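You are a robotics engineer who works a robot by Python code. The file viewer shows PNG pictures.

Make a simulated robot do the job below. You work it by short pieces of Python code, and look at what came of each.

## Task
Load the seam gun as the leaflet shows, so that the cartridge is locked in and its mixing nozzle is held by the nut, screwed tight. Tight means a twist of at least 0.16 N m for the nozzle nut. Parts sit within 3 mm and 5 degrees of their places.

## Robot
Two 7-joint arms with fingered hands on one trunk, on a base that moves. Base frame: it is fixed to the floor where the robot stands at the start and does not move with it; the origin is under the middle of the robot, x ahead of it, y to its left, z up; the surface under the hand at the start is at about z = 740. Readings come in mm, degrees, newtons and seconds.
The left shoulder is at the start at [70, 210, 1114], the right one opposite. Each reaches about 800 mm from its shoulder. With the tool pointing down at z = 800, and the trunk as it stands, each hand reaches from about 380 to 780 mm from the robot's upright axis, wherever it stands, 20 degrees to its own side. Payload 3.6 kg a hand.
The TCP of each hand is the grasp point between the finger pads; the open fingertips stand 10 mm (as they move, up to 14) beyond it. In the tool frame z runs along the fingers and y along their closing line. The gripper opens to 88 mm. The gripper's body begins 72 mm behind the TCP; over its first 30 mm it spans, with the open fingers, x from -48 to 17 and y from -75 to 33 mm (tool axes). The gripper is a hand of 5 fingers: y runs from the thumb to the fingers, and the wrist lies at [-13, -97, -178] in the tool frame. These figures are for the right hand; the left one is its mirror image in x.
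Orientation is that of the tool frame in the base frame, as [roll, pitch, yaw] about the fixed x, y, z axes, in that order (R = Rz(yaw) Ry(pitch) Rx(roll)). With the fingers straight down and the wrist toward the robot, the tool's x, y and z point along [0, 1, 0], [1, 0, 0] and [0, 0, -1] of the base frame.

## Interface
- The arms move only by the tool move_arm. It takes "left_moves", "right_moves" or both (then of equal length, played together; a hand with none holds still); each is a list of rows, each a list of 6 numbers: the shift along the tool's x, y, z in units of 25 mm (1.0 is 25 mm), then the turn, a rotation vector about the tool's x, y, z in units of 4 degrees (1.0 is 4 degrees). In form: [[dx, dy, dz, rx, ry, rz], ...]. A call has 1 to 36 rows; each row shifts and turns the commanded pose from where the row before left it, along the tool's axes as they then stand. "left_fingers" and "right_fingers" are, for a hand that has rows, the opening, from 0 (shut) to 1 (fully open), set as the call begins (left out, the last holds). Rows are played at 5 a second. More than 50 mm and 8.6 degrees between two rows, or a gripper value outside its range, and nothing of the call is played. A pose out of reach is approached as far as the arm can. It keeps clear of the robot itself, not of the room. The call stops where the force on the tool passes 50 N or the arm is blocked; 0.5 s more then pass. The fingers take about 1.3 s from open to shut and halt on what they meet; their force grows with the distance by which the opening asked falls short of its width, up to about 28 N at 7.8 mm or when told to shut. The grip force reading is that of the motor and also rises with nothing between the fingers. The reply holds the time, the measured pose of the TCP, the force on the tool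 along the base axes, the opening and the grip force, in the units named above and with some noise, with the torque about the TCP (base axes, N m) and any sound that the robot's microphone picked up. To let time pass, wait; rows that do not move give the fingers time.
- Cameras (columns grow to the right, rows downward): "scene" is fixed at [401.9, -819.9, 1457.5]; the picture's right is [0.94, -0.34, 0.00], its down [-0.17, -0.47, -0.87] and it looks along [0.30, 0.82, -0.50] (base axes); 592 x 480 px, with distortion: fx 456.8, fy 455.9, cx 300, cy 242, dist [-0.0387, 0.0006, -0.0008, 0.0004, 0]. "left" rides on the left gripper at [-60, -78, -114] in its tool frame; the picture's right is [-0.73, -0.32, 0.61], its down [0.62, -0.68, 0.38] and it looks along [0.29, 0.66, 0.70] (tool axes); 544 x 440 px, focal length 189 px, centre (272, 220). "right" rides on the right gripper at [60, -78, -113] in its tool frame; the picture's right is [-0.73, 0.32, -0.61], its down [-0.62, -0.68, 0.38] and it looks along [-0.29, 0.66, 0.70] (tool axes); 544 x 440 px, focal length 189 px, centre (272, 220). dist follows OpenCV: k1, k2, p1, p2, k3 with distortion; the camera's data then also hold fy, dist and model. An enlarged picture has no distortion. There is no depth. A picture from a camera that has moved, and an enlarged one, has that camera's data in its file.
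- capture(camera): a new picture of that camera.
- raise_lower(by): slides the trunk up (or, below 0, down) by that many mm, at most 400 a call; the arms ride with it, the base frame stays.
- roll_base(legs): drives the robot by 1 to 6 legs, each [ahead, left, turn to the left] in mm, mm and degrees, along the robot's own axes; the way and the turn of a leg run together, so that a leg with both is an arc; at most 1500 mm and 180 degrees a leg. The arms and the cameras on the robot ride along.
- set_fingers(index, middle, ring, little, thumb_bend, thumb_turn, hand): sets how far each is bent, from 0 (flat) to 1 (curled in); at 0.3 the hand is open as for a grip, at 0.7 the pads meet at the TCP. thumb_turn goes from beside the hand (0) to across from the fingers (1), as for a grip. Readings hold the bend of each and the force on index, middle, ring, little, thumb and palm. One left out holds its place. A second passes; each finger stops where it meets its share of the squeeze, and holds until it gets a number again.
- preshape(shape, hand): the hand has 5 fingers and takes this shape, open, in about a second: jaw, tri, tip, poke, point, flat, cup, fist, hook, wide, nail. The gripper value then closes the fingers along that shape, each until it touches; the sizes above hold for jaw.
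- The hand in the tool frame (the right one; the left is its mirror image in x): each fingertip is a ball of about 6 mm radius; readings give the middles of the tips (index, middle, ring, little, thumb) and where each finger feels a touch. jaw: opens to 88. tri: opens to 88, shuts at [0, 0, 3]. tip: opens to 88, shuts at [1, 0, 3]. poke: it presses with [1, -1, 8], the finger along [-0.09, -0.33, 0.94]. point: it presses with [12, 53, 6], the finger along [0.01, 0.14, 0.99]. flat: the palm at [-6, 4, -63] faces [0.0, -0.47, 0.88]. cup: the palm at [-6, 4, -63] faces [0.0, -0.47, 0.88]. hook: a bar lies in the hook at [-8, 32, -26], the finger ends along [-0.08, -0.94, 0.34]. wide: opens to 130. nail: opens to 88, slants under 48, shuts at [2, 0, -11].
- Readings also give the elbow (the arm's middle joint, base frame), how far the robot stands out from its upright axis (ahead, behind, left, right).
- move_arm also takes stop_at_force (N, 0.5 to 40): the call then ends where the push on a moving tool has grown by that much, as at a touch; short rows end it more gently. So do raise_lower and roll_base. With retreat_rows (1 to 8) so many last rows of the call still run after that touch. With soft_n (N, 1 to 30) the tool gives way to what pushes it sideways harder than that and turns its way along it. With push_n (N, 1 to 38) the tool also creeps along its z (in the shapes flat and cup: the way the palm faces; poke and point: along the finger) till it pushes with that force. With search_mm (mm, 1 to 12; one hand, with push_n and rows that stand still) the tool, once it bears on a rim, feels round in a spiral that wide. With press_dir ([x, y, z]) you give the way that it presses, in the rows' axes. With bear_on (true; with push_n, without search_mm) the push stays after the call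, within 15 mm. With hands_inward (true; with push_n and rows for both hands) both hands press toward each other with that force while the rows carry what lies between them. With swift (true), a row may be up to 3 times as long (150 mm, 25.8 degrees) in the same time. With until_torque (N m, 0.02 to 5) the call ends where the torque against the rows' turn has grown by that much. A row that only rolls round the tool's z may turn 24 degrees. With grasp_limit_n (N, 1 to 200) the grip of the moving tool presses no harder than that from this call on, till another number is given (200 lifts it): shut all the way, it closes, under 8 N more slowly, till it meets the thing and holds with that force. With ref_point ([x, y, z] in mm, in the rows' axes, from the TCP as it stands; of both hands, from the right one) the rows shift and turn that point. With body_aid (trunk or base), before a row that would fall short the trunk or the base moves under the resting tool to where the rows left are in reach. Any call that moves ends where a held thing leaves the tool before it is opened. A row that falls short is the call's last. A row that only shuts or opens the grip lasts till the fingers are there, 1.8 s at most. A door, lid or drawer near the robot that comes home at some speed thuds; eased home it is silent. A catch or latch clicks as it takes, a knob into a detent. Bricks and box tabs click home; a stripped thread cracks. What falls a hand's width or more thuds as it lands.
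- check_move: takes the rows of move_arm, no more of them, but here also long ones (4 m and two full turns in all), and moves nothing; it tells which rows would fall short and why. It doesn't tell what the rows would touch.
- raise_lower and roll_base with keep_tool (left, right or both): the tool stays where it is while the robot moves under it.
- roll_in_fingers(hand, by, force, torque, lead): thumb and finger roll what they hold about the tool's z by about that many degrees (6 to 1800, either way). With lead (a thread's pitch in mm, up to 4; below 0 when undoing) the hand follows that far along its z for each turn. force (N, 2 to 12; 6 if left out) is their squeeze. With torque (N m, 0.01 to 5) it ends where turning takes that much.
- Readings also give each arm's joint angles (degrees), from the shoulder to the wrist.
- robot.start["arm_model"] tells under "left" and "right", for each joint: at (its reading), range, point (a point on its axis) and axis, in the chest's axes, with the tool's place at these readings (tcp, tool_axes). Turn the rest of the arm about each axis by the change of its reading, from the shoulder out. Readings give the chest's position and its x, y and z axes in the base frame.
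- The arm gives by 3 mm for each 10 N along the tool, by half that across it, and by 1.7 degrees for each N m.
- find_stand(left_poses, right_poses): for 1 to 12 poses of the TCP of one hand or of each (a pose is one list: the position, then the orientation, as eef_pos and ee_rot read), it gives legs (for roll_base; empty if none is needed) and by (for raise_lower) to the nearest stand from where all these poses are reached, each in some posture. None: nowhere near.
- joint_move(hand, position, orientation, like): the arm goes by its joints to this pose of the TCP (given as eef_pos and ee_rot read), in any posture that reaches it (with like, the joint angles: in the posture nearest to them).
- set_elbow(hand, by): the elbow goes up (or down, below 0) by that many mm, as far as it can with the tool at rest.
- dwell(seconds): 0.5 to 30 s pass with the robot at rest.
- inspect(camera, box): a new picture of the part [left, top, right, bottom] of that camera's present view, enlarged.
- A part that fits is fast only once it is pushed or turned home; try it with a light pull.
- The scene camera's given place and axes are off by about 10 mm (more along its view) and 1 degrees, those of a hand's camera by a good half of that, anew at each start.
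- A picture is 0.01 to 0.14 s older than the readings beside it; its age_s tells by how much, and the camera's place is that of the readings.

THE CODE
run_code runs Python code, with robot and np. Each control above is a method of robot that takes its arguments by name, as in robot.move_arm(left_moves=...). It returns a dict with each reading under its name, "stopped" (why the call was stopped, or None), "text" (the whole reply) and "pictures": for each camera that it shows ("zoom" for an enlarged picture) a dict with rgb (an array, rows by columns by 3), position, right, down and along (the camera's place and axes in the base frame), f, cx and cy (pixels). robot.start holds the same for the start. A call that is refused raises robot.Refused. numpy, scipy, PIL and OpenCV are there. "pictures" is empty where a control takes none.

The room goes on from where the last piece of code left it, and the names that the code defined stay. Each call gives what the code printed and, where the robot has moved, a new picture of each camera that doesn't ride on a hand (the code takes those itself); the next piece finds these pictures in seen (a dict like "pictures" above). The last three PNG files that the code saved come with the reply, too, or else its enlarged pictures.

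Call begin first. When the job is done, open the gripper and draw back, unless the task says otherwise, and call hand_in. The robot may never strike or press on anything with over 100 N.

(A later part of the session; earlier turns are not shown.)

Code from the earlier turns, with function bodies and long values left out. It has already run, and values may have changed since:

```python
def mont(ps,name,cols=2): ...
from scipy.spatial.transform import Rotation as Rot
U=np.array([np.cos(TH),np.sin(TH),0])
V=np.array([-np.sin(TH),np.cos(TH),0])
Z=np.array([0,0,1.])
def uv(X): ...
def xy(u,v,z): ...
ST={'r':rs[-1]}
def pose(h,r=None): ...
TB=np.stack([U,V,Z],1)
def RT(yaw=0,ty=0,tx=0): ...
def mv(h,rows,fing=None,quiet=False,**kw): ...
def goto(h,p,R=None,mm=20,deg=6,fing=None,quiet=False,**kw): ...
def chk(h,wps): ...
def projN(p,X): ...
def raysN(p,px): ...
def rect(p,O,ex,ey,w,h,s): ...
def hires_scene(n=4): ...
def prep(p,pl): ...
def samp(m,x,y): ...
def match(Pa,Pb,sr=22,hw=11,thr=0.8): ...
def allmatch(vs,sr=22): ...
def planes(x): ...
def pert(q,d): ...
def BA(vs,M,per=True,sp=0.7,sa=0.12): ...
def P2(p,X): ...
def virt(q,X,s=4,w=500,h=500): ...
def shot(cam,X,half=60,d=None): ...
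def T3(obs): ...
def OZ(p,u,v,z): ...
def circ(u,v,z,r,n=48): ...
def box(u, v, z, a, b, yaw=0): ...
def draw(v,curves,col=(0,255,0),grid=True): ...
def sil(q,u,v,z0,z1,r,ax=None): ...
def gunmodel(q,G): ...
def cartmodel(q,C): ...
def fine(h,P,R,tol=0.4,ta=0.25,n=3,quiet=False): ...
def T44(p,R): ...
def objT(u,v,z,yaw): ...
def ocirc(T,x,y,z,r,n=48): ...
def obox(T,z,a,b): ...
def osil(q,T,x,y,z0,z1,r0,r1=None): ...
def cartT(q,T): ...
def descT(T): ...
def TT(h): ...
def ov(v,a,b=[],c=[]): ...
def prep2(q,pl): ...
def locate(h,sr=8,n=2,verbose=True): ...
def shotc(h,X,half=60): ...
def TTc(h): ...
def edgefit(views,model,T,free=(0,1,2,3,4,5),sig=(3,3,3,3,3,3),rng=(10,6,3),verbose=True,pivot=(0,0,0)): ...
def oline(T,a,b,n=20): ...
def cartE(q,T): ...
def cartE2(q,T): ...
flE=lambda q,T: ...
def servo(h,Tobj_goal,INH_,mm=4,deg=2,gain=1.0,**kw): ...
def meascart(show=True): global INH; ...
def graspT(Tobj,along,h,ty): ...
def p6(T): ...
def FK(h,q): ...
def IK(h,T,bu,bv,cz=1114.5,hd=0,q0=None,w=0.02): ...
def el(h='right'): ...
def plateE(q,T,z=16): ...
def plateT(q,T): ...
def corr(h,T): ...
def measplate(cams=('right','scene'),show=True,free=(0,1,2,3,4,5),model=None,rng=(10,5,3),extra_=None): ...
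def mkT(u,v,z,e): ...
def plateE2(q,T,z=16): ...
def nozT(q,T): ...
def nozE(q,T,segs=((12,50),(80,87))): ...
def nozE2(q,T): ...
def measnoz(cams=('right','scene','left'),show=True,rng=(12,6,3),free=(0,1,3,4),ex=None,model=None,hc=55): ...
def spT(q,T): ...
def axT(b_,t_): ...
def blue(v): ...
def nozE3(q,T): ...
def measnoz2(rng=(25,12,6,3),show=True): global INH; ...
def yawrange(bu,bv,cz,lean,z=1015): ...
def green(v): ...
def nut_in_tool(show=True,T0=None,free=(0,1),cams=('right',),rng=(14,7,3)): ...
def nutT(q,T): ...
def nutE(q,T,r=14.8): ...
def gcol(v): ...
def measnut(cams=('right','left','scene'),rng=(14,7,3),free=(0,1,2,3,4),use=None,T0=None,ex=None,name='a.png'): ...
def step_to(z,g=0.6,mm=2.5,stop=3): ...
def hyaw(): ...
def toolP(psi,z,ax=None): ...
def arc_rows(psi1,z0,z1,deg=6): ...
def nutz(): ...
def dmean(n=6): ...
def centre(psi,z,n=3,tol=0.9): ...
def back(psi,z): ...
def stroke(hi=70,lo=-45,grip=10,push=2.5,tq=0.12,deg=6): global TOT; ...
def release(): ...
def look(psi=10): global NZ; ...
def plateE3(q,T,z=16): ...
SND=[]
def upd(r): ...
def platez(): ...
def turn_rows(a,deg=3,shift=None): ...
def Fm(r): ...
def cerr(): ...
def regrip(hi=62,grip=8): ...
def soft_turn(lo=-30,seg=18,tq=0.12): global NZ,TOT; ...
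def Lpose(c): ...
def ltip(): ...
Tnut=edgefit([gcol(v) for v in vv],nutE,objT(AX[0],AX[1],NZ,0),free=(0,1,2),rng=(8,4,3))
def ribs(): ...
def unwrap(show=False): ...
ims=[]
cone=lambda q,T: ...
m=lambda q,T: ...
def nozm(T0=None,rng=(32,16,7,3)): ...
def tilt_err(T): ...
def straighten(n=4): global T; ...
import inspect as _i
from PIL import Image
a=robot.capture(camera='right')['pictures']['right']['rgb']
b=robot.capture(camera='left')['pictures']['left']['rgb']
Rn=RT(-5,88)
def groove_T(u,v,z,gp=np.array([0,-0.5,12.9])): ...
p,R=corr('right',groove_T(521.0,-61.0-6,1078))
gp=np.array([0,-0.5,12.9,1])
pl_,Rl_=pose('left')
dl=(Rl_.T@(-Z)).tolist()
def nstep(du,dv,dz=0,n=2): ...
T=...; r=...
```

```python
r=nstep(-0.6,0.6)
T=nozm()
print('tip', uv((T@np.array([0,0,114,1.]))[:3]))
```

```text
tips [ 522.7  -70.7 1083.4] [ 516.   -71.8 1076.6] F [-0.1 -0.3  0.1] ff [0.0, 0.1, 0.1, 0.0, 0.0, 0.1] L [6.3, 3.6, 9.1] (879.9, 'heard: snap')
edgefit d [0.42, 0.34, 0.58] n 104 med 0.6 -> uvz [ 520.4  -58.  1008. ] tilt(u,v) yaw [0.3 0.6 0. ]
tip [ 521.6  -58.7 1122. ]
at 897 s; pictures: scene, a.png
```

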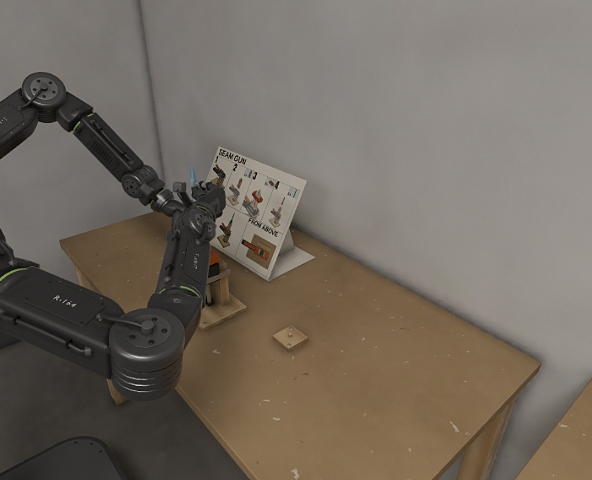

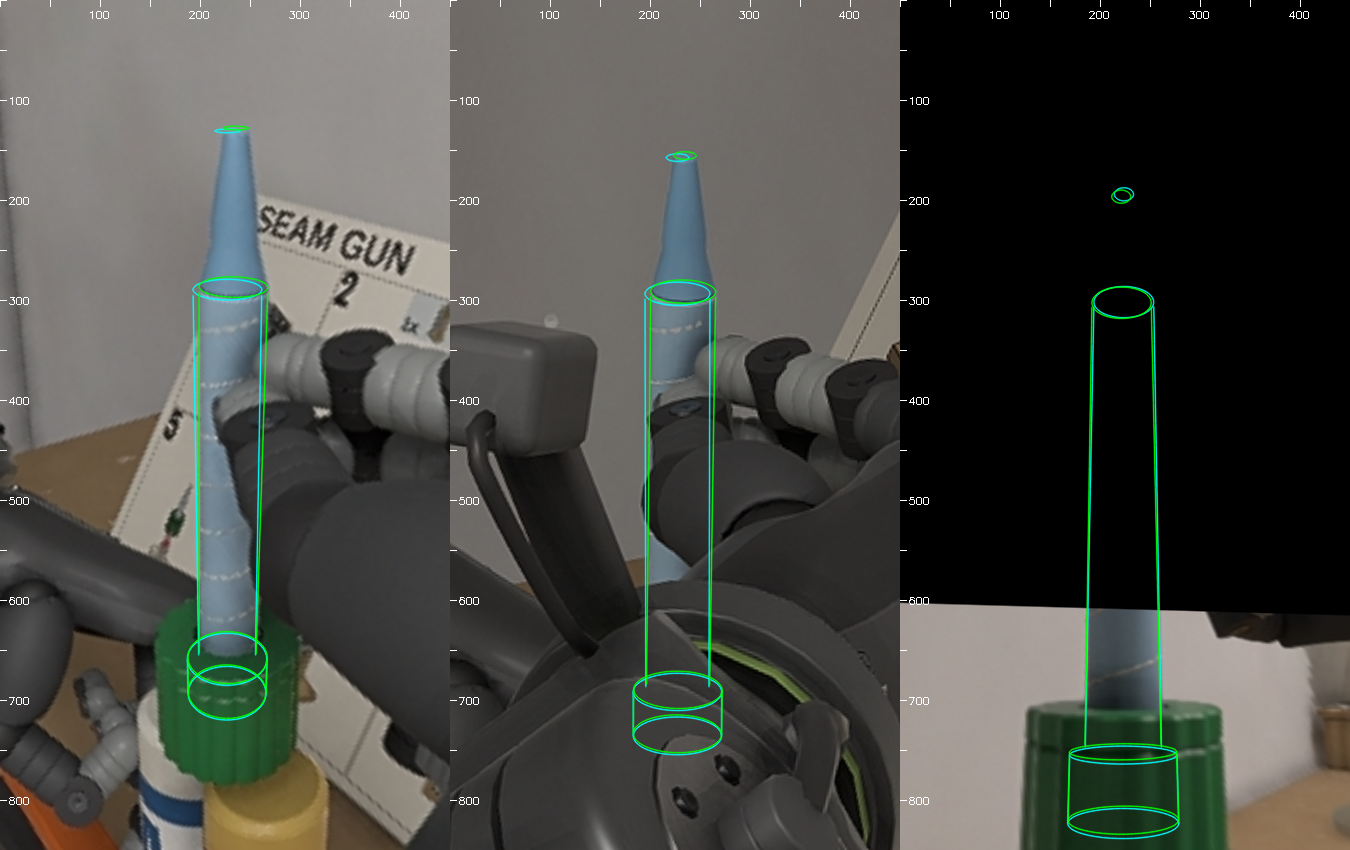

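```python
p,R=pose('right')
r=goto('right',p-V*6,R,mm=2,quiet=True)
r=goto('right',p-V*40,R,mm=8)
r=upd(robot.dwell(seconds=1.5))
T=nozm()
print('tip', uv((T@np.array([0,0,114,1.]))[:3]), r['left_mean force'], SND[-1], ltip())
print(SND)
```

```text
right uvz [ 521.8 -111.7 1079.2] rot(u,v,z) [88.4  0.2 -5.2] F [-0.5 -0.1 -1.3] M [0.01, -0.0, -0.03] w 0.1 ff [0.1, 0.0, 0.1, 0.1, 0.0, 0.0] stop None
  >> right joints allow a turn about the tool's z of: [0.0, -110.0]
edgefit d [0.65, 1.1, 0.57] n 108 med 0.56 -> uvz [ 520.4  -58.  1008.2] tilt(u,v) yaw [1.1 0.6 0. ]
tip [ 521.5  -60.2 1122.2] [6.78, 3.28, 8.82] (879.9, 'heard: snap') [515.1 -13.8 918.1]
[(474.1, 'heard: snap'), (618.5, 'heard: pop'), (650.6, 'heard: snap'), (871.4, 'heard: pop'), (879.9, 'heard: snap')]
at 902 s; pictures: scene, a.png
```

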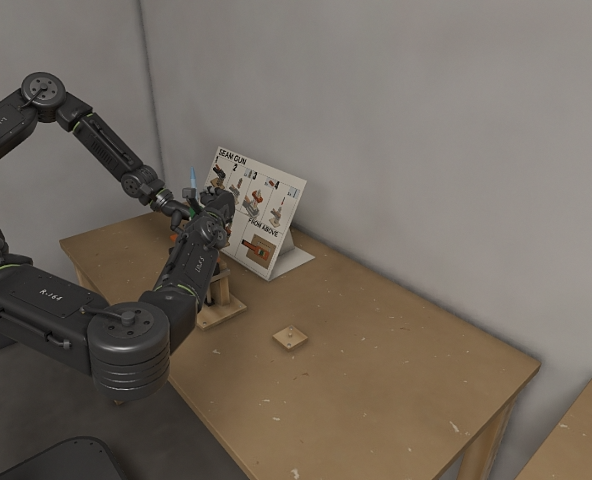

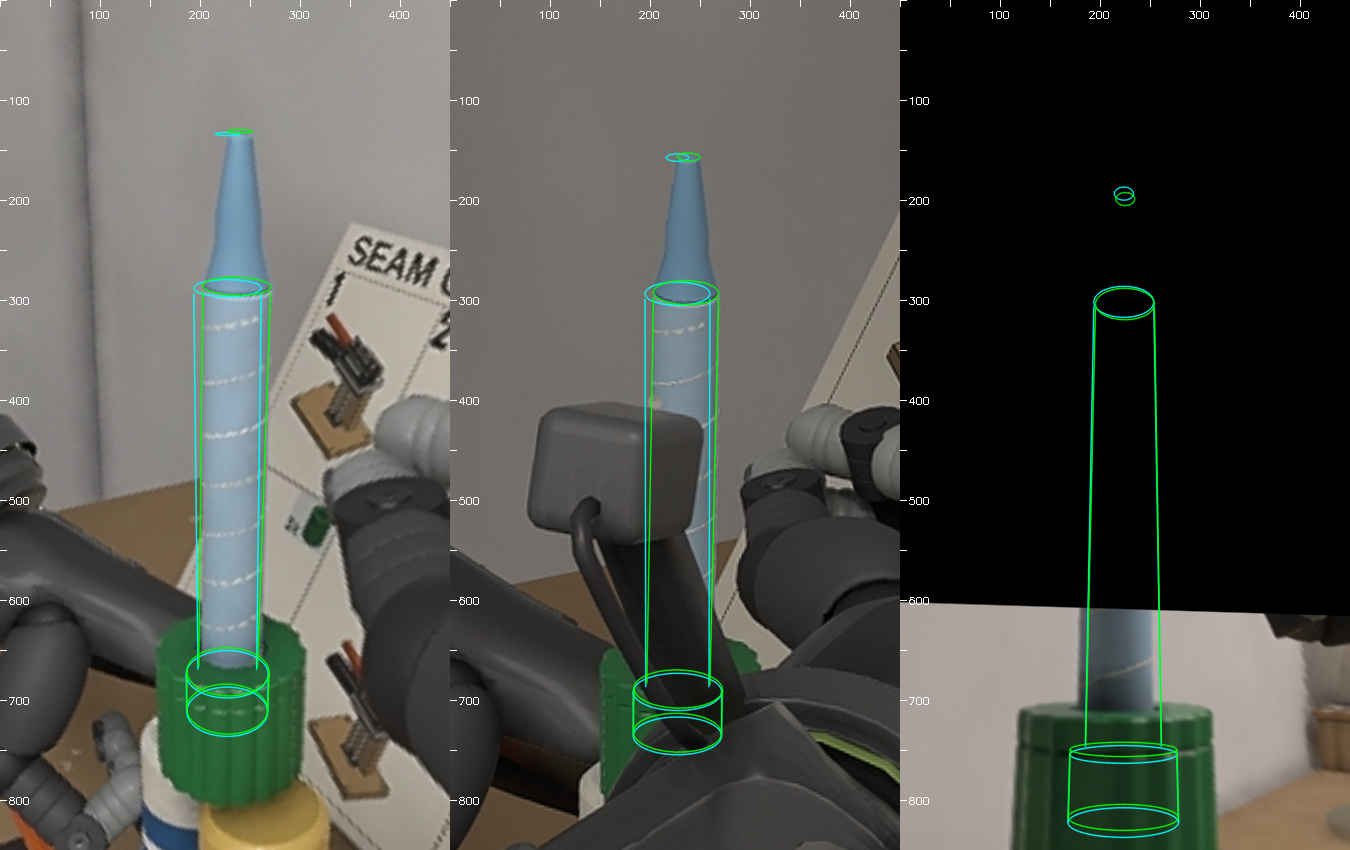

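```python
p,R=pose('left'); d=R.T@(U*1.2)/25/2
r=mv('left',[list(d)+[0,0,0]]*2+[[0]*6]*3)
for i in range(2):
    r=upd(robot.dwell(seconds=6))
    T=nozm()
    print('tip', uv((T@np.array([0,0,114,1.]))[:3]), (TB.T@np.array(r['left_mean force'])).round(1), SND[-1], ltip())
Tp=platez()
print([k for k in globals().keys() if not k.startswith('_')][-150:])
```

```text
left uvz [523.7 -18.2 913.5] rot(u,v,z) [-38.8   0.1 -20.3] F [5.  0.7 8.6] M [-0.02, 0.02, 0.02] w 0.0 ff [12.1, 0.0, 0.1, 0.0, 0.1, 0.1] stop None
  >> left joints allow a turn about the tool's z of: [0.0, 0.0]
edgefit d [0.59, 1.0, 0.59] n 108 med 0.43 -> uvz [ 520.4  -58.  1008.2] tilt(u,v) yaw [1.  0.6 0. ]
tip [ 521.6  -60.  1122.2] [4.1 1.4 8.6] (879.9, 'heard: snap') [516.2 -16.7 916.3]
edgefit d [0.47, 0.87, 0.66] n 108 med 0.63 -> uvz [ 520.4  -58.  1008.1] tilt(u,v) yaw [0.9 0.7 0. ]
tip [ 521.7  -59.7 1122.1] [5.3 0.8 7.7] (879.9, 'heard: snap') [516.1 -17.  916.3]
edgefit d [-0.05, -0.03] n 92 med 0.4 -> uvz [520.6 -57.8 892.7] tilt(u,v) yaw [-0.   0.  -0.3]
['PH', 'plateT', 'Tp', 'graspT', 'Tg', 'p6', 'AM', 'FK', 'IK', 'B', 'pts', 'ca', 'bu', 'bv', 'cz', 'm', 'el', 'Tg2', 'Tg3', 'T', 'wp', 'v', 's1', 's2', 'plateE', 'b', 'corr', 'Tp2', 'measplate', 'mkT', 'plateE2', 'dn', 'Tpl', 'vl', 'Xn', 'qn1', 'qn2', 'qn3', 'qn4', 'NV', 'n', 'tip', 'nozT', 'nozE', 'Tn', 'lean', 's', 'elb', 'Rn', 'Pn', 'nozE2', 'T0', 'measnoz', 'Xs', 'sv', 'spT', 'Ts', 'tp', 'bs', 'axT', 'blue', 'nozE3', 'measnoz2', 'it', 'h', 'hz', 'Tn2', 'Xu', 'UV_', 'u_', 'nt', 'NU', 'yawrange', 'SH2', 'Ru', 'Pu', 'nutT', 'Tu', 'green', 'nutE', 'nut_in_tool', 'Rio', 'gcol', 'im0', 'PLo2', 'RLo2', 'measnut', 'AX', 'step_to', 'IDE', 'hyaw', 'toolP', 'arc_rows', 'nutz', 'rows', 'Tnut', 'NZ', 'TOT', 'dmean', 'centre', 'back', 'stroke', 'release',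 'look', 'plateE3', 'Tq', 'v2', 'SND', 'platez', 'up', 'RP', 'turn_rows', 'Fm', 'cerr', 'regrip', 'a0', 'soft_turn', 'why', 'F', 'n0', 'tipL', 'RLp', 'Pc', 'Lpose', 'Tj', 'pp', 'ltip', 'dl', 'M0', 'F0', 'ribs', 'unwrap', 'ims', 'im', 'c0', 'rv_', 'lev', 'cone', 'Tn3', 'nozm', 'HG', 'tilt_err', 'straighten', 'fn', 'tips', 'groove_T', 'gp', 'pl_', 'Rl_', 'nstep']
at 915 s; pictures: scene, a.png
```

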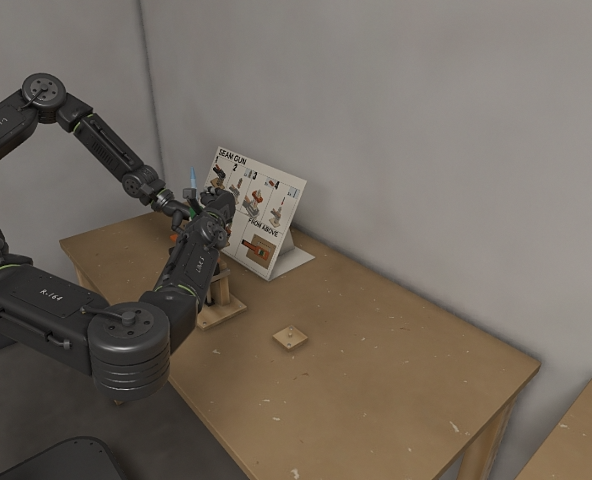

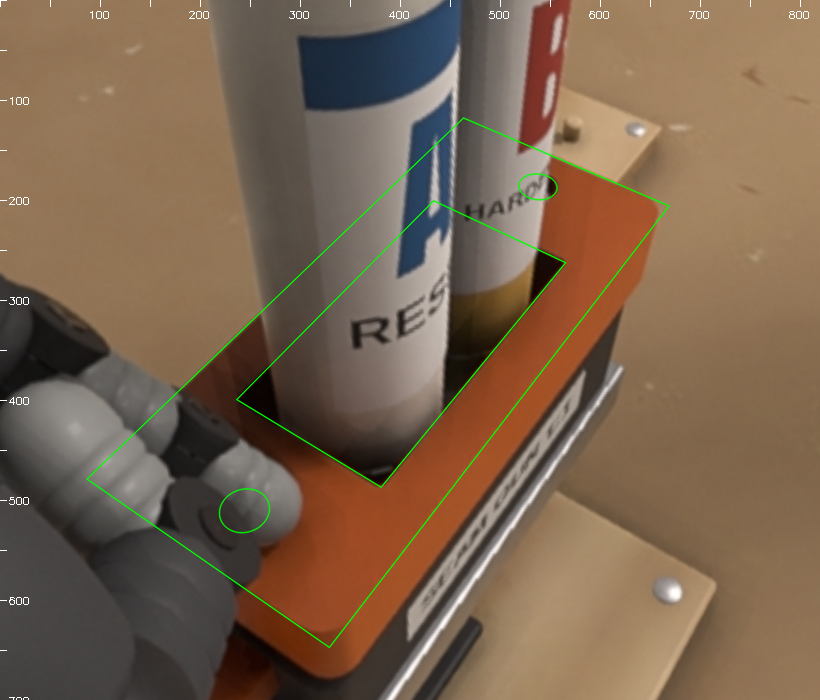

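```python
p,R=pose('right')
Rk=RT(-5,70)
print(chk('right',[(xy(521,-115,1140),Rk),(xy(521,-60,1142),Rk),(xy(521,-60,1126),Rk)]))
r=goto('right',xy(521,-115,1142),Rk,mm=10,deg=4)
r=upd(robot.preshape(shape='poke',hand='right'))
r=upd(robot.dwell(seconds=0.5))
print(r['right_fingertips'], r['left_mean force'], r['right_joint angles'],SND[-1])
locate('right')
def rtip(): return uv((TTc('right')@np.append(ST['r']['right_fingertips'][0],1))[:3])
print(rtip())
```

```text
every row is in reach
right fingertips at the last pose, as now bent (base frame): [[508.0, 133.0, 1131.0], [510.0, 128.0, 1117.0], [518.0, 72.0, 1124.0], [521.0, 64.0, 1116.0], [503.0, 128.0, 1125.0]]
right uvz [ 519.4 -114.3 1142.6] rot(u,v,z) [70.1  0.  -5.1] F [-0.  -0.9 -0.8] M [-0.02, -0.02, 0.0] w 0.1 ff [0.0, 0.0, 0.1, 0.0, 0.1, 0.0] stop None
  >> right joints allow a turn about the tool's z of: [100.0, -20.0]
[[1.3, -1.0, 2.3], [-6.9, -3.5, -41.0], [-21.1, -5.6, -46.1], [-30.8, -6.5, -50.9], [5.0, -2.3, -33.8]] [5.32, 2.27, 8.4] [87.3, 69.3, -71.0, 118.5, 90.4, -30.7, 84.4] (879.9, 'heard: snap')
locate right n 453 389 med px 0.09 dpos [-1.4 -1.4 -1.1] drot [-0.1, 0.16, 0.12]
[ 517.5 -113.  1141.9]
at 920 s; pictures: scene, 2280_zoom.png, 2281_zoom.png, 2282_zoom.png
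```

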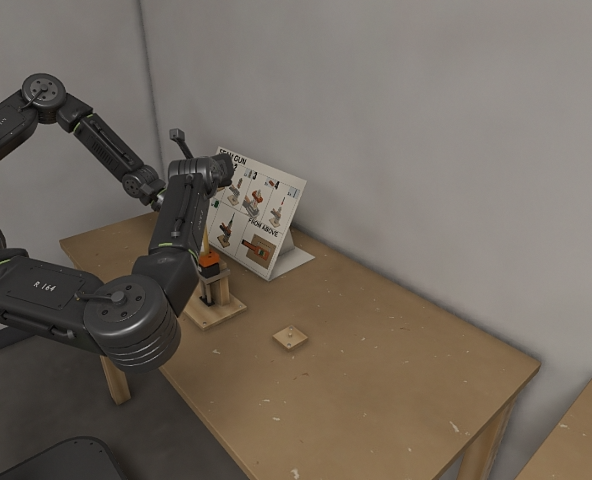

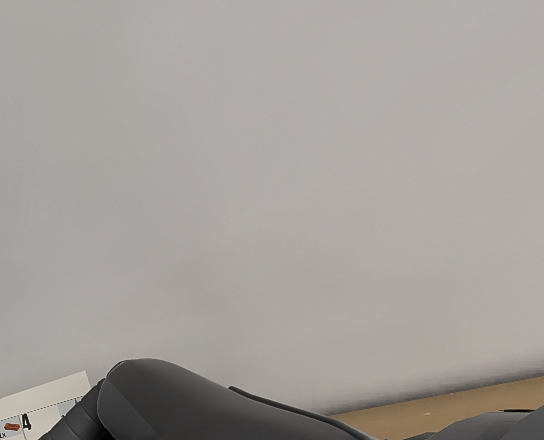

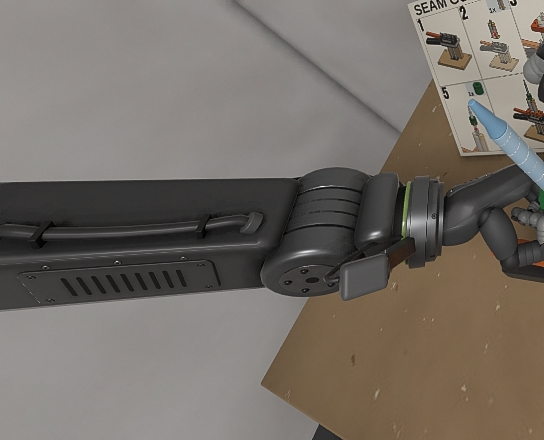

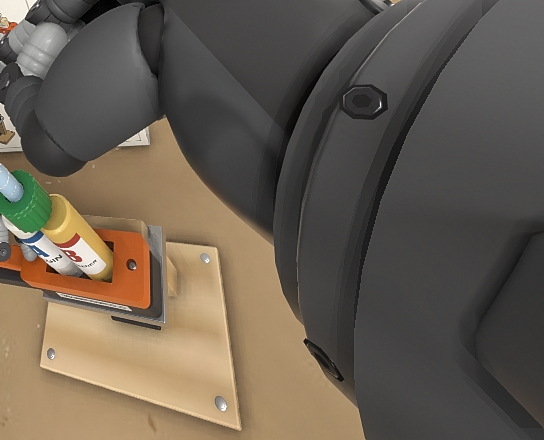

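```python
p,R=pose('right'); t=rtip()
r=goto('right',p+U*(521.6-t[0])+V*(-59.8-t[1])+Z*(1137-t[2]),Rk,mm=8,stop_at_force=2)
r=upd(robot.dwell(seconds=0.5))
locate('right'); print(rtip())
def tipview():
    X=xy(521,-59,1122)
    vv=[virt(shotc(h,X,40),X,10,600,600) for h in ('right','scene')]
    c=xy(*rtip())
    def ball(v):
        d=v['position']-c; d/=np.linalg.norm(d); a=np.cross(d,Z); a/=np.linalg.norm(a); b=np.cross(d,a); s=np.linspace(0,2*np.pi,40)[:,None]
        return [c+6*(a*np.cos(s)+b*np.sin(s)), np.linspace(c,c-Z*20,5)]
    mont([ov(v,ball(v),nozT(v,T)) for v in vv],'b.png',2)
tipview()
```

```text
right uvz [ 524.2  -61.7 1134.6] rot(u,v,z) [70.1  0.  -5.1] F [0.5 1.3 0. ] M [-0.04, 0.05, 0.0] w 0.1 ff [0.1, 0.0, 0.0, 0.1, 0.0, 0.1] stop None
  >> right joints allow a turn about the tool's z of: [110.0, -20.0]
locate right n 375 315 med px 0.08 dpos [-0.5 -2.1 -0.4] drot [0.05, 0.11, -0.07]
[ 521.7  -61.1 1136. ]
at 923 s; pictures: scene, b.png
```

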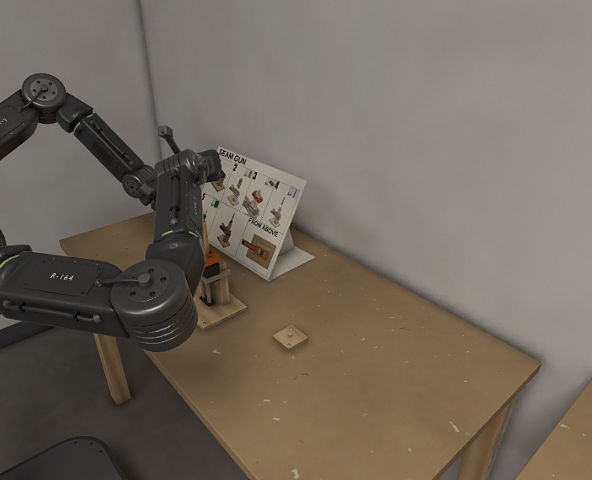

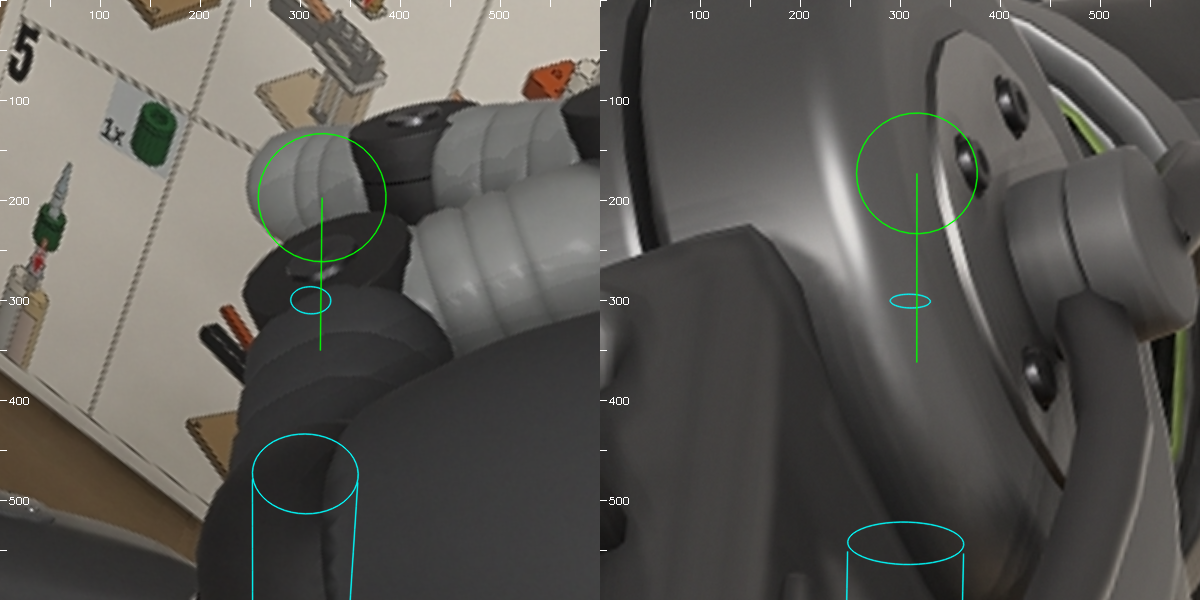

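```python
p,R=pose('right'); dr=(R.T@(-Z)); 
r=mv('right',[list(dr*0.8/25)+[0,0,0]]*14,stop_at_force=1.2)
print(rtip(), r['right_touch'], r['right_finger forces'], SND[-1])
r=upd(robot.dwell(seconds=0.5)); print(Fm(r), rtip(), r['right_touch'], r['right_finger forces'], r['left_mean force'])
```

```text
right uvz [ 525.   -62.1 1126.3] rot(u,v,z) [69.8  0.3 -5.2] F [ 0.6 -0.2  1.1] M [-0.02, 0.04, 0.0] w 0.1 ff [1.6, 0.0, 0.0, 0.0, 0.1, 0.1] stop stopped in row 14 (right hand): the force on the tool changed by as much as was asked; the commanded pose now lies on the row's line, as far along as the tool got
  >> right joints allow a turn about the tool's z of: [110.0, -20.0] | stopped in row 14 (right hand): the force on the tool changed by as much as was asked; the commanded pose now lies on the row's line, as far along as the tool got
[ 523.6  -61.3 1126.8] [[-1.6, -1.0, 4.2], None, None, None, None] [1.6, 0.0, 0.0, 0.0, 0.1, 0.1] (879.9, 'heard: snap')
[-0.2 -0.1  1.7] [ 524.6  -61.6 1127.6] [[-2.2, 0.3, 4.1], None, None, None, None] [2.2, 0.1, 0.0, 0.0, 0.0, 0.0] [1.21, 0.84, 1.08]
at 927 s; pictures: scene
```

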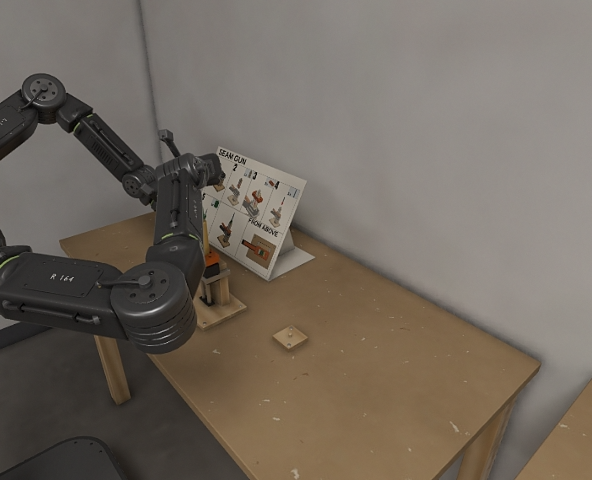

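```python
def rtouch(r):
    t=r['right_touch'][0]
    return None if t is None else uv((TTc('right')@np.append(t,1))[:3])
print(rtouch(r))
r=mv('left',[[0]*6]*8,push_n=7,press_dir=dl)
print(Fm(r), rtouch(r))
for f in (6,11):
    p,R=pose('right'); dr=(R.T@(-Z)).tolist()
    r=mv('right',[[0]*6]*10,push_n=f,press_dir=dr)
    print(f, Fm(r).round(1), rtip(), rtouch(r), r['right_finger forces'], r['left_wrist_force'], SND[-2:])
    if np.linalg.norm(Fm(r)[:2])>2 or rtouch(r) is None: break
```

```text
[ 525.   -61.  1122.5]
left uvz [523.5 -18.6 914. ] rot(u,v,z) [-38.9   0.1 -20.3] F [-2.2 -1.   6. ] M [-0.01, 0.1, 0.02] w 0.0 ff [6.5, 0.1, 0.0, 0.1, 0.0, 0.0] stop None
  >> left joints allow a turn about the tool's z of: [0.0, 0.0]
[-0.1 -0.   2.8] [ 522.9  -61.7 1123.7]
right uvz [ 523.6  -61.2 1126.1] rot(u,v,z) [70.   0.1 -4.9] F [0.4 0.8 7.1] M [-0.03, -0.01, 0.0] w 0.1 ff [7.7, 0.1, 0.0, 0.1, 0.0, 0.0] stop None
  >> right joints allow a turn about the tool's z of: [120.0, -20.0]
6 [-0.  -0.1  5.4] [ 522.7  -59.8 1126.6] [ 523.1  -60.3 1122.9] [7.7, 0.1, 0.0, 0.1, 0.0, 0.0] [-0.8, -0.7, 4.7] [(871.4, 'heard: pop'), (879.9, 'heard: snap')]
right uvz [ 524.   -61.1 1125.7] rot(u,v,z) [70.1  0.1 -5. ] F [ 0.1 -0.1 12. ] M [0.04, -0.0, -0.01] w 0.1 ff [11.3, 0.0, 0.0, 0.0, 0.0, 0.0] stop None
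  >> right joints allow a turn about the tool's z of: [120.0, -20.0]
11 [-0.4 -0.  10.4] [ 522.6  -60.3 1127.1] [ 523.8  -60.4 1123.4] [11.3, 0.0, 0.0, 0.0, 0.0, 0.0] [1.0, -0.6, 6.2] [(871.4, 'heard: pop'), (879.9, 'heard: snap')]
at 935 s; pictures: scene
```

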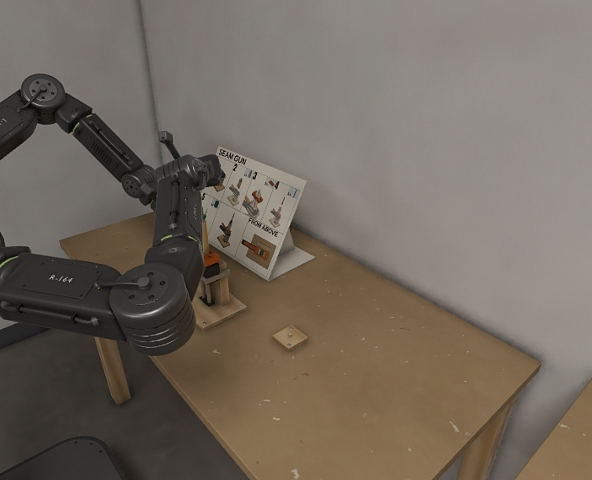

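```python
def rtipm(n=4):
    a=[];b=[];F=[]
    for i in range(n):
        r=upd(robot.dwell(seconds=0.5)); a.append(rtip()); F.append(Fm(r))
        if rtouch(r) is not None: b.append(rtouch(r))
    return np.mean(a,0).round(1), (np.mean(b,0).round(1) if b else None), np.mean(F,0).round(1)
print(rtipm())
p,R=pose('right'); dr=(R.T@(-Z)).tolist(); d=R.T@(U*-1.2+V*1.2)/25/4
r=mv('right',[list(d)+[0,0,0]]*4+[[0]*6]*4,push_n=11,press_dir=dr)
print(rtipm(), SND[-1])
if np.linalg.norm(Fm(r)[:2])<2:
    r=mv('right',[[0]*6]*10,push_n=17,press_dir=dr)
    print(rtipm(), SND[-1], r['left_wrist_force'])
```

```text
(array([ 522.7,  -61.4, 1126.9]), array([ 522.6,  -61.4, 1123. ]), array([-0.3,  0.1, 10.5]))
right uvz [ 522.9  -60.7 1125.1] rot(u,v,z) [70.   0.2 -5. ] F [0.5 0.2 7.5] M [0.02, 0.03, -0.02] w 0.1 ff [7.6, 0.0, 0.0, 0.0, 0.1, 0.0] stop None
  >> right joints allow a turn about the tool's z of: [120.0, -20.0]
(array([ 517. ,  -61.9, 1127.5]), array([ 516.7,  -61.7, 1123.5]), array([0.4, 0.1, 7.9])) (879.9, 'heard: snap')
right uvz [ 521.1  -61.2 1123.4] rot(u,v,z) [70.1  0.1 -5.1] F [ 1.1  0.  17.7] M [-0.01, 0.12, 0.01] w 0.1 ff [17.7, 0.0, 0.0, 0.1, 0.0, 0.1] stop None
  >> right joints allow a turn about the tool's z of: [120.0, -20.0]
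(array([ 512.9,  -62. , 1126.7]), array([ 512.6,  -63. , 1122.9]), array([ 0.9,  0.2, 16.3])) (879.9, 'heard: snap') [-0.9, 0.8, 6.0]
at 946 s; pictures: scene
```

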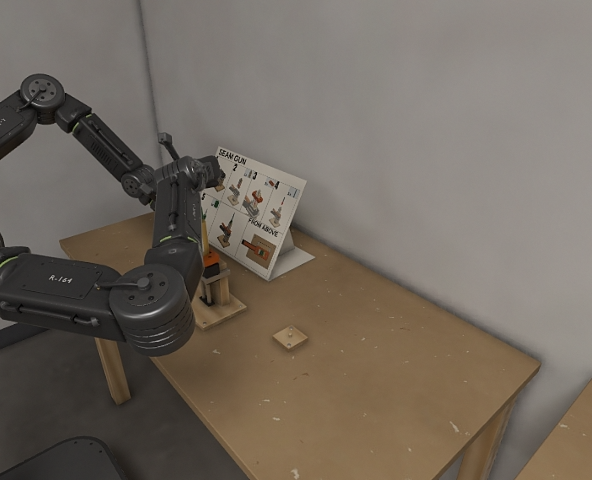

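```python
p,R=pose('right'); dr=(R.T@(-Z)).tolist()
r=mv('right',[[0]*6]*12,push_n=4,press_dir=dr)
print(rtipm(), SND[-1], r['right_fingertips'][0])
a=robot.capture(camera='left')['pictures']['left']['rgb']; b=robot.capture(camera='right')['pictures']['right']['rgb']
Image.fromarray(np.hstack([b,a])).save('b.png')
```

```text
right uvz [ 522.1  -61.  1124.2] rot(u,v,z) [69.7  0.1 -5. ] F [ 0.3 -0.6  2.9] M [0.02, 0.02, -0.02] w 0.1 ff [2.2, 0.0, 0.0, 0.0, 0.0, 0.0] stop None
  >> right joints allow a turn about the tool's z of: [120.0, -20.0]
(array([ 513.6,  -62.4, 1127.7]), array([ 514.1,  -62.4, 1123.3]), array([0.3, 0.3, 1.8])) (879.9, 'heard: snap') [3.0, -7.1, -1.3]
at 951 s; pictures: scene, b.png
```

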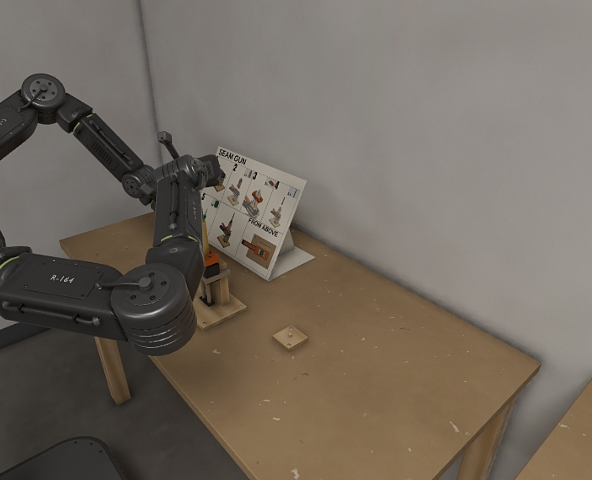

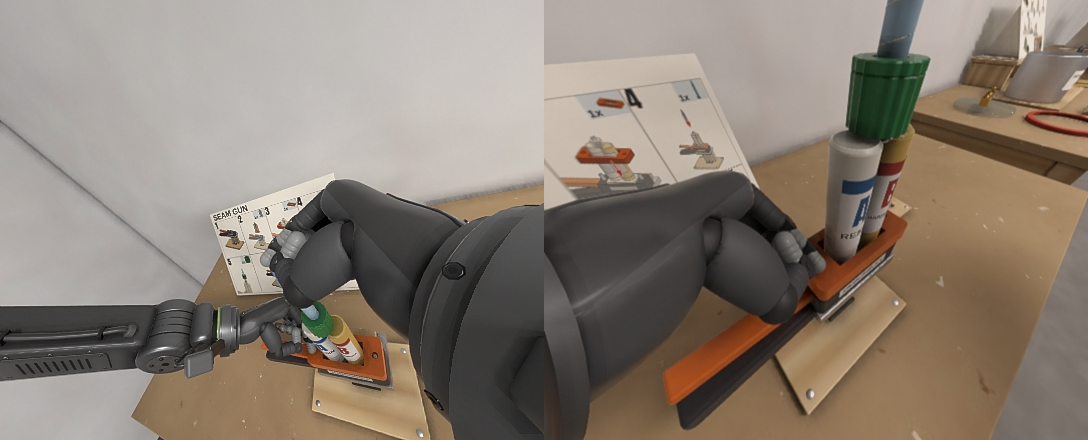

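```python
for it in range(3):
    a,b,F=rtipm(3)
    e=np.array([521.2,-58.3])-a[:2]
    print('tip',a,b,F,'err',e.round(1),SND[-1])
    if np.linalg.norm(e)<0.9 or b is None: break
    e=e*min(1,4/np.linalg.norm(e))
    p,R=pose('right'); dr=(R.T@(-Z)).tolist(); d=R.T@(U*e[0]+V*e[1])/25/6
    r=mv('right',[[0]*6]*2+[list(d)+[0,0,0]]*6+[[0]*6]*3,push_n=4,press_dir=dr,quiet=True)
print(rtipm(3),SND[-1], ST['r']['right_fingertips'][0], ST['r']['left_wrist_force'])
```

```text
tip [ 513.4  -62.6 1127.8] [ 513.7  -62.4 1123.3] [0.3 0.  1.8] err [7.8 4.3] (879.9, 'heard: snap')
tip [ 519.3  -60.7 1127. ] [ 519.2  -60.1 1122.2] [-0.1 -0.2  3.2] err [1.9 2.4] (879.9, 'heard: snap')
tip [ 521.5  -58.1 1126.1] [ 522.6  -57.9 1122.2] [ 0.2 -0.4  4.3] err [-0.3 -0.2] (879.9, 'heard: snap')
(array([ 522.3,  -57.9, 1126.6]), array([ 522.8,  -57.6, 1122.3]), array([-0.3, -0.1,  4.2])) (879.9, 'heard: snap') [2.9, -6.2, -0.6] [0.2, -0.4, 5.7]
at 962 s; pictures: scene
```

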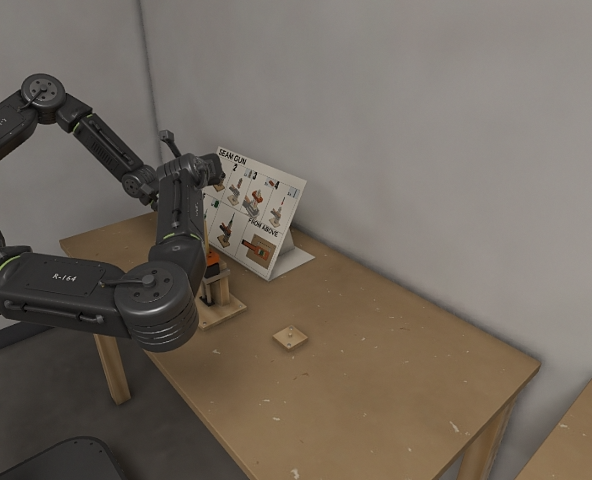

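```python
p,R=pose('right'); up_=R.T@Z
r=mv('right',[list(up_*7/25)+[0,0,0]]*2+[[0]*6]*2)
print(r['right_fingertips'][0], r['right_finger forces'])
p,R=pose('right')
r=goto('right',p-V*55,R,mm=10,quiet=True)
r=goto('right',xy(521,-118,1080),RT(-5,82),mm=12,deg=4)
r=upd(robot.dwell(seconds=1))
T=nozm()
print('tip', uv((T@np.array([0,0,114,1.]))[:3]), (TB.T@np.array(r['left_mean force'])).round(1), SND[-1], ltip())
```

```text
right uvz [ 527.8  -56.7 1138.3] rot(u,v,z) [69.7  0.1 -5.1] F [0.6 0.1 0.4] M [0.01, -0.0, -0.04] w 0.1 ff [0.0, 0.0, 0.0, 0.1, 0.0, 0.0] stop None
  >> right joints allow a turn about the tool's z of: [110.0, -20.0]
[1.7, 1.4, 2.9] [0.0, 0.0, 0.0, 0.1, 0.0, 0.0]
right uvz [ 521.5 -117.  1079.9] rot(u,v,z) [82.  -0.1 -4.9] F [ 0.1 -0.7  0.3] M [-0.01, 0.04, 0.04] w 0.1 ff [0.0, 0.0, 0.1, 0.0, 0.0, 0.0] stop None
  >> right joints allow a turn about the tool's z of: [120.0, 0.0]
edgefit d [0.95, 0.03, 0.29] n 107 med 0.39 -> uvz [ 520.4  -58.  1008.6] tilt(u,v) yaw [0.  0.3 0. ]
tip [ 521.   -58.1 1122.5] [-0.7  0.3  6.4] (879.9, 'heard: snap') [516.9 -15.8 915.2]
at 968 s; pictures: scene, a.png
```

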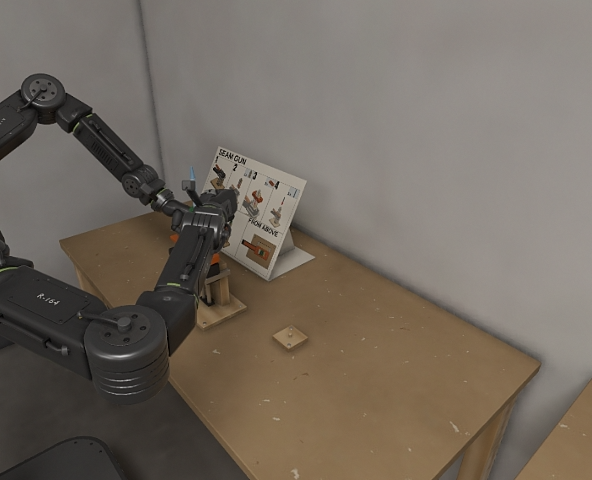

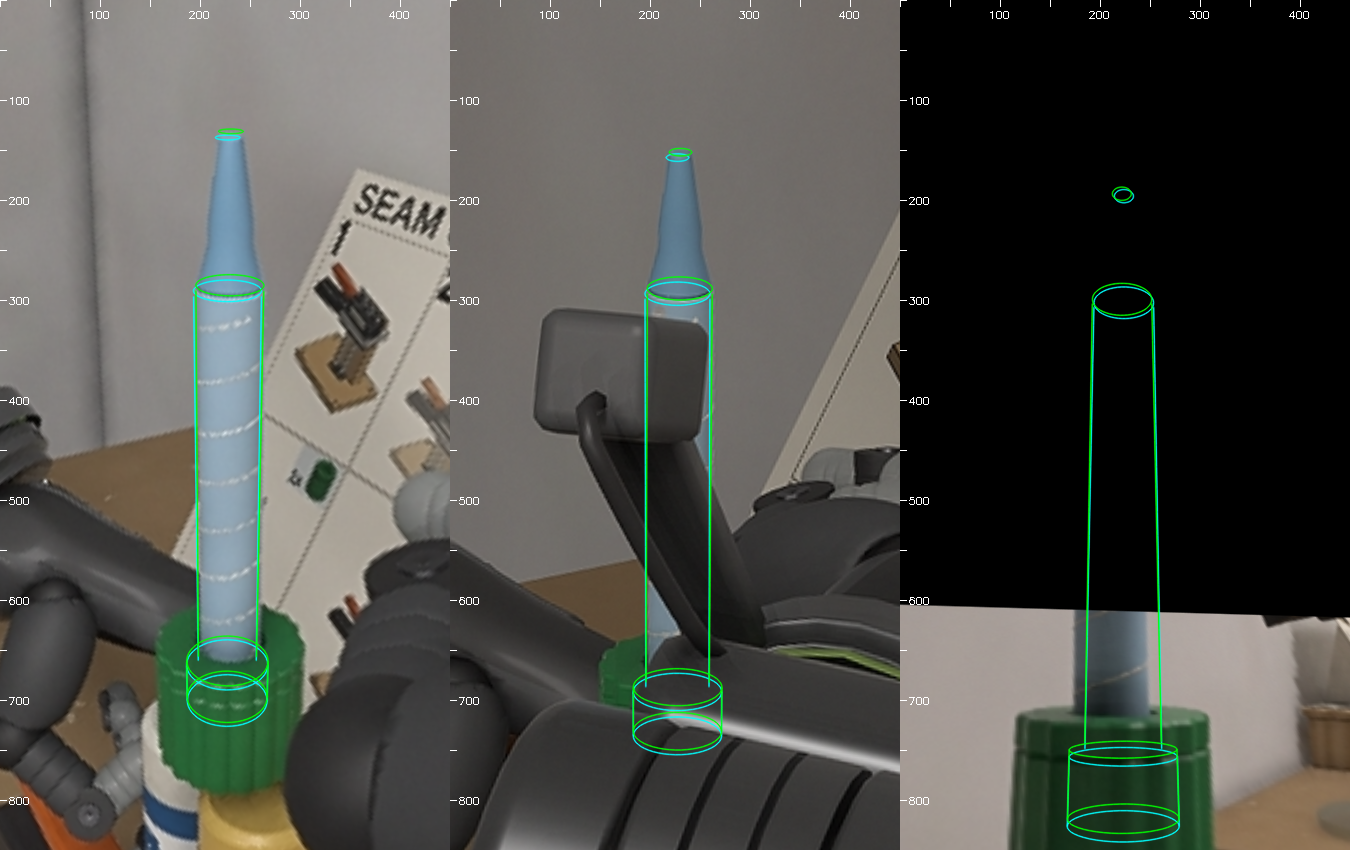

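```python
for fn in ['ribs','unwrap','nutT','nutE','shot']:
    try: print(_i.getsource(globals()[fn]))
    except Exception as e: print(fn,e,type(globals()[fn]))
print(type(ims), [getattr(i,'shape',type(i)) for i in ims] if isinstance(ims,list) else getattr(ims,'shape',None))
print(descT(Tnut))
```

```text
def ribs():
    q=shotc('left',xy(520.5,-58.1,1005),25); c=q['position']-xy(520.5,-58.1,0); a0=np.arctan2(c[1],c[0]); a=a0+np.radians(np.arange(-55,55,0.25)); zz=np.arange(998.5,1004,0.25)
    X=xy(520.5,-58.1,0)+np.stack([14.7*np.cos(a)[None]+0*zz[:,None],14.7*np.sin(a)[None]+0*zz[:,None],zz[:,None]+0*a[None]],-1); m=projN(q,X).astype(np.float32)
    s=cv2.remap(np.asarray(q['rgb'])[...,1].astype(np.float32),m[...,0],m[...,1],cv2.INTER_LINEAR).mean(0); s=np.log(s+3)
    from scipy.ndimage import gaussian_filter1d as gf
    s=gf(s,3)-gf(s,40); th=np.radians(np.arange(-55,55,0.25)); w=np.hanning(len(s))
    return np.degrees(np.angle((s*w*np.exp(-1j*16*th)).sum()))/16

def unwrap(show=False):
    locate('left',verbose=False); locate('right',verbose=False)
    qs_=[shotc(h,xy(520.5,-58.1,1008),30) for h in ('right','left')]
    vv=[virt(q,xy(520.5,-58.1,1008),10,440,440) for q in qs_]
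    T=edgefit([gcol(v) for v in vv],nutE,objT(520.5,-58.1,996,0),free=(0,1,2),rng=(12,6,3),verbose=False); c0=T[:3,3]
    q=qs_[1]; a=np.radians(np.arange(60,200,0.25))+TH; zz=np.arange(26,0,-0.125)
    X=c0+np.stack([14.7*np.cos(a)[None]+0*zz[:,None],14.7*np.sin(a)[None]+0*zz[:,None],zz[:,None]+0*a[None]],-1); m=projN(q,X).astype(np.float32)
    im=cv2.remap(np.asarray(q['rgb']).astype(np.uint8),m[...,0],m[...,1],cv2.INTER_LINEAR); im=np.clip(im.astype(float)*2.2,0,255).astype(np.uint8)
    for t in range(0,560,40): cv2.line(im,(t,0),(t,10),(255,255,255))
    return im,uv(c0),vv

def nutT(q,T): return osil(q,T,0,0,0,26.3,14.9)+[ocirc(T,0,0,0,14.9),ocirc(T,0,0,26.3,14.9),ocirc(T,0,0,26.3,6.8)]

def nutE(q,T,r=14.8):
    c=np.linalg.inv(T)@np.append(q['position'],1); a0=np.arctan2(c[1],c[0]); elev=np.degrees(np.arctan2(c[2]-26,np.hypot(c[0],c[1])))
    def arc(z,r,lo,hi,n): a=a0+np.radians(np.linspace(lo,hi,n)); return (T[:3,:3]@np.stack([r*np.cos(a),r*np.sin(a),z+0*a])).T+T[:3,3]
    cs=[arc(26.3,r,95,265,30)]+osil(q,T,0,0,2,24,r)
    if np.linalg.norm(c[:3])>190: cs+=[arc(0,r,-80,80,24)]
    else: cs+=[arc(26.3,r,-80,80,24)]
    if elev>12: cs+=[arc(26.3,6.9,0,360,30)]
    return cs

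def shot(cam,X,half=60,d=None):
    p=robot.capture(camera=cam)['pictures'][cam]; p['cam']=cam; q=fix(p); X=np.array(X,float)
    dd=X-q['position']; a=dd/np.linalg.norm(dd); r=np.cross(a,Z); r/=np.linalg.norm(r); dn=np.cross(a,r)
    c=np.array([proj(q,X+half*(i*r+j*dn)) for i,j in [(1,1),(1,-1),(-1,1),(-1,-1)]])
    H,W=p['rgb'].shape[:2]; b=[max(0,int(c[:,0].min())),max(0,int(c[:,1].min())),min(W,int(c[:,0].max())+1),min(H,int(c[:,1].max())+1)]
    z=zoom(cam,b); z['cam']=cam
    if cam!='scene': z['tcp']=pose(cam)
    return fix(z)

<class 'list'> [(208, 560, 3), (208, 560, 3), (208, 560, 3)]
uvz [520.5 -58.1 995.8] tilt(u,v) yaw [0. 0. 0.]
at 968 s; pictures: none, as the robot has not moved
```

```python
im,c0n,vv=unwrap()
print(c0n, ribs())
Image.fromarray(np.vstack(ims+[im])).save('b.png')
mont([ov(v,nutT(v,objT(*c0n,0))) for v in vv],'a.png',2)
```

```text
[521. -58. 996.] -9.246615205020515
at 968 s; pictures: b.png, a.png
```

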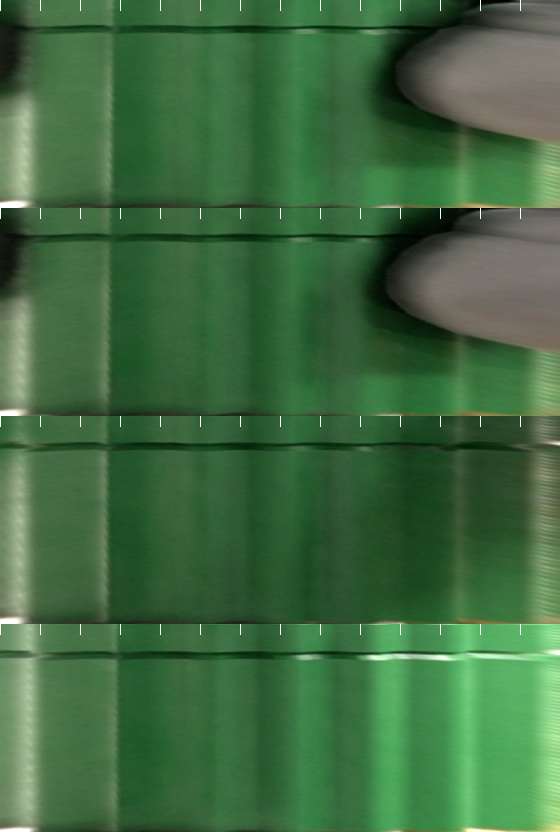

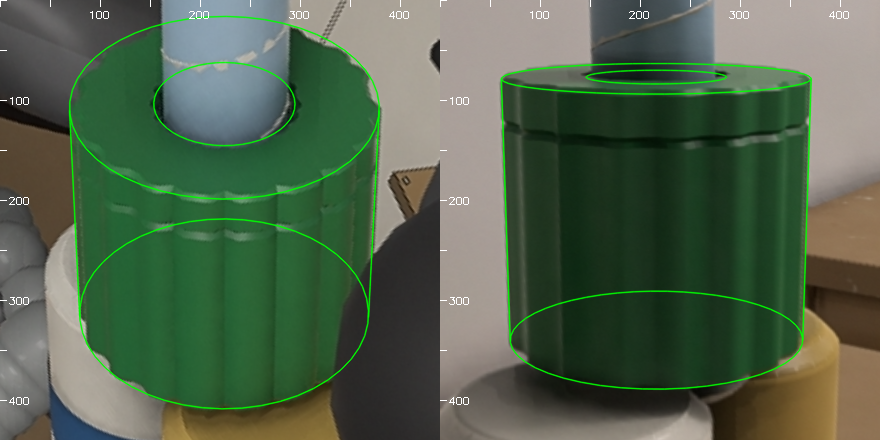

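```python
print(chk('right',[(xy(521,-200,1080),RT(-5,75)),(xy(500,-280,1080),RT(-5,60))]))
r=goto('right',xy(521,-175,1080),RT(-5,75),mm=12,deg=3)
print(r['left_wrist_force'],SND[-1])
r=mv('left',[[0]*6]*14,push_n=12,press_dir=dl)
print(ltip(),SND[-1])
p,R=pose('left'); u_=R.T@Z
r=mv('left',[list(u_*2/25)+[0,0,0]]*3+[list(u_*4/25)+[0,0,0]]*2+[[0]*6]*2)
print(ltip(),r['left_finger forces'],SND[-1])
Tp=platez()
```

```text
every row is in reach
right fingertips at the last pose, as now bent (base frame): [[568.0, -83.0, 1080.0], [576.0, -124.0, 1094.0], [576.0, -136.0, 1085.0], [578.0, -147.0, 1078.0], [574.0, -113.0, 1101.0]]
right uvz [ 521.4 -176.7 1081.6] rot(u,v,z) [75.   0.  -4.9] F [-0.9  0.  -0.3] M [0.0, 0.01, 0.06] w 0.1 ff [0.0, 0.0, 0.1, 0.1, 0.0, 0.0] stop None
  >> right joints allow a turn about the tool's z of: [100.0, 0.0]
[-0.4, 0.5, 6.6] (879.9, 'heard: snap')
left uvz [524.2 -18.2 912.7] rot(u,v,z) [-38.9  -0.1 -20.2] F [ 0.3  0.4 10.4] M [0.04, 0.16, 0.01] w 0.0 ff [11.2, 0.0, 0.0, 0.0, 0.0, 0.0] stop None
  >> left joints allow a turn about the tool's z of: [0.0, 0.0]
[516.2 -16.8 915.4] (879.9, 'heard: snap')
left uvz [523.2 -16.8 923.9] rot(u,v,z) [-38.8   0.1 -20.3] F [-0.6 -0.7 -0.7] M [-0.02, -0.0, 0.02] w 0.0 ff [0.1, 0.0, 0.0, 0.0, 0.0, 0.0] stop None
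  >> left joints allow a turn about the tool's z of: [0.0, 0.0]
[522.2 -20.5 922.3] [0.1, 0.0, 0.0, 0.0, 0.0, 0.0] (879.9, 'heard: snap')
edgefit d [-0.3, 0.29] n 79 med 0.48 -> uvz [520.6 -57.8 892.5] tilt(u,v) yaw [ 0.3  0.  -0.3]
at 975 s; pictures: scene, a.png
```

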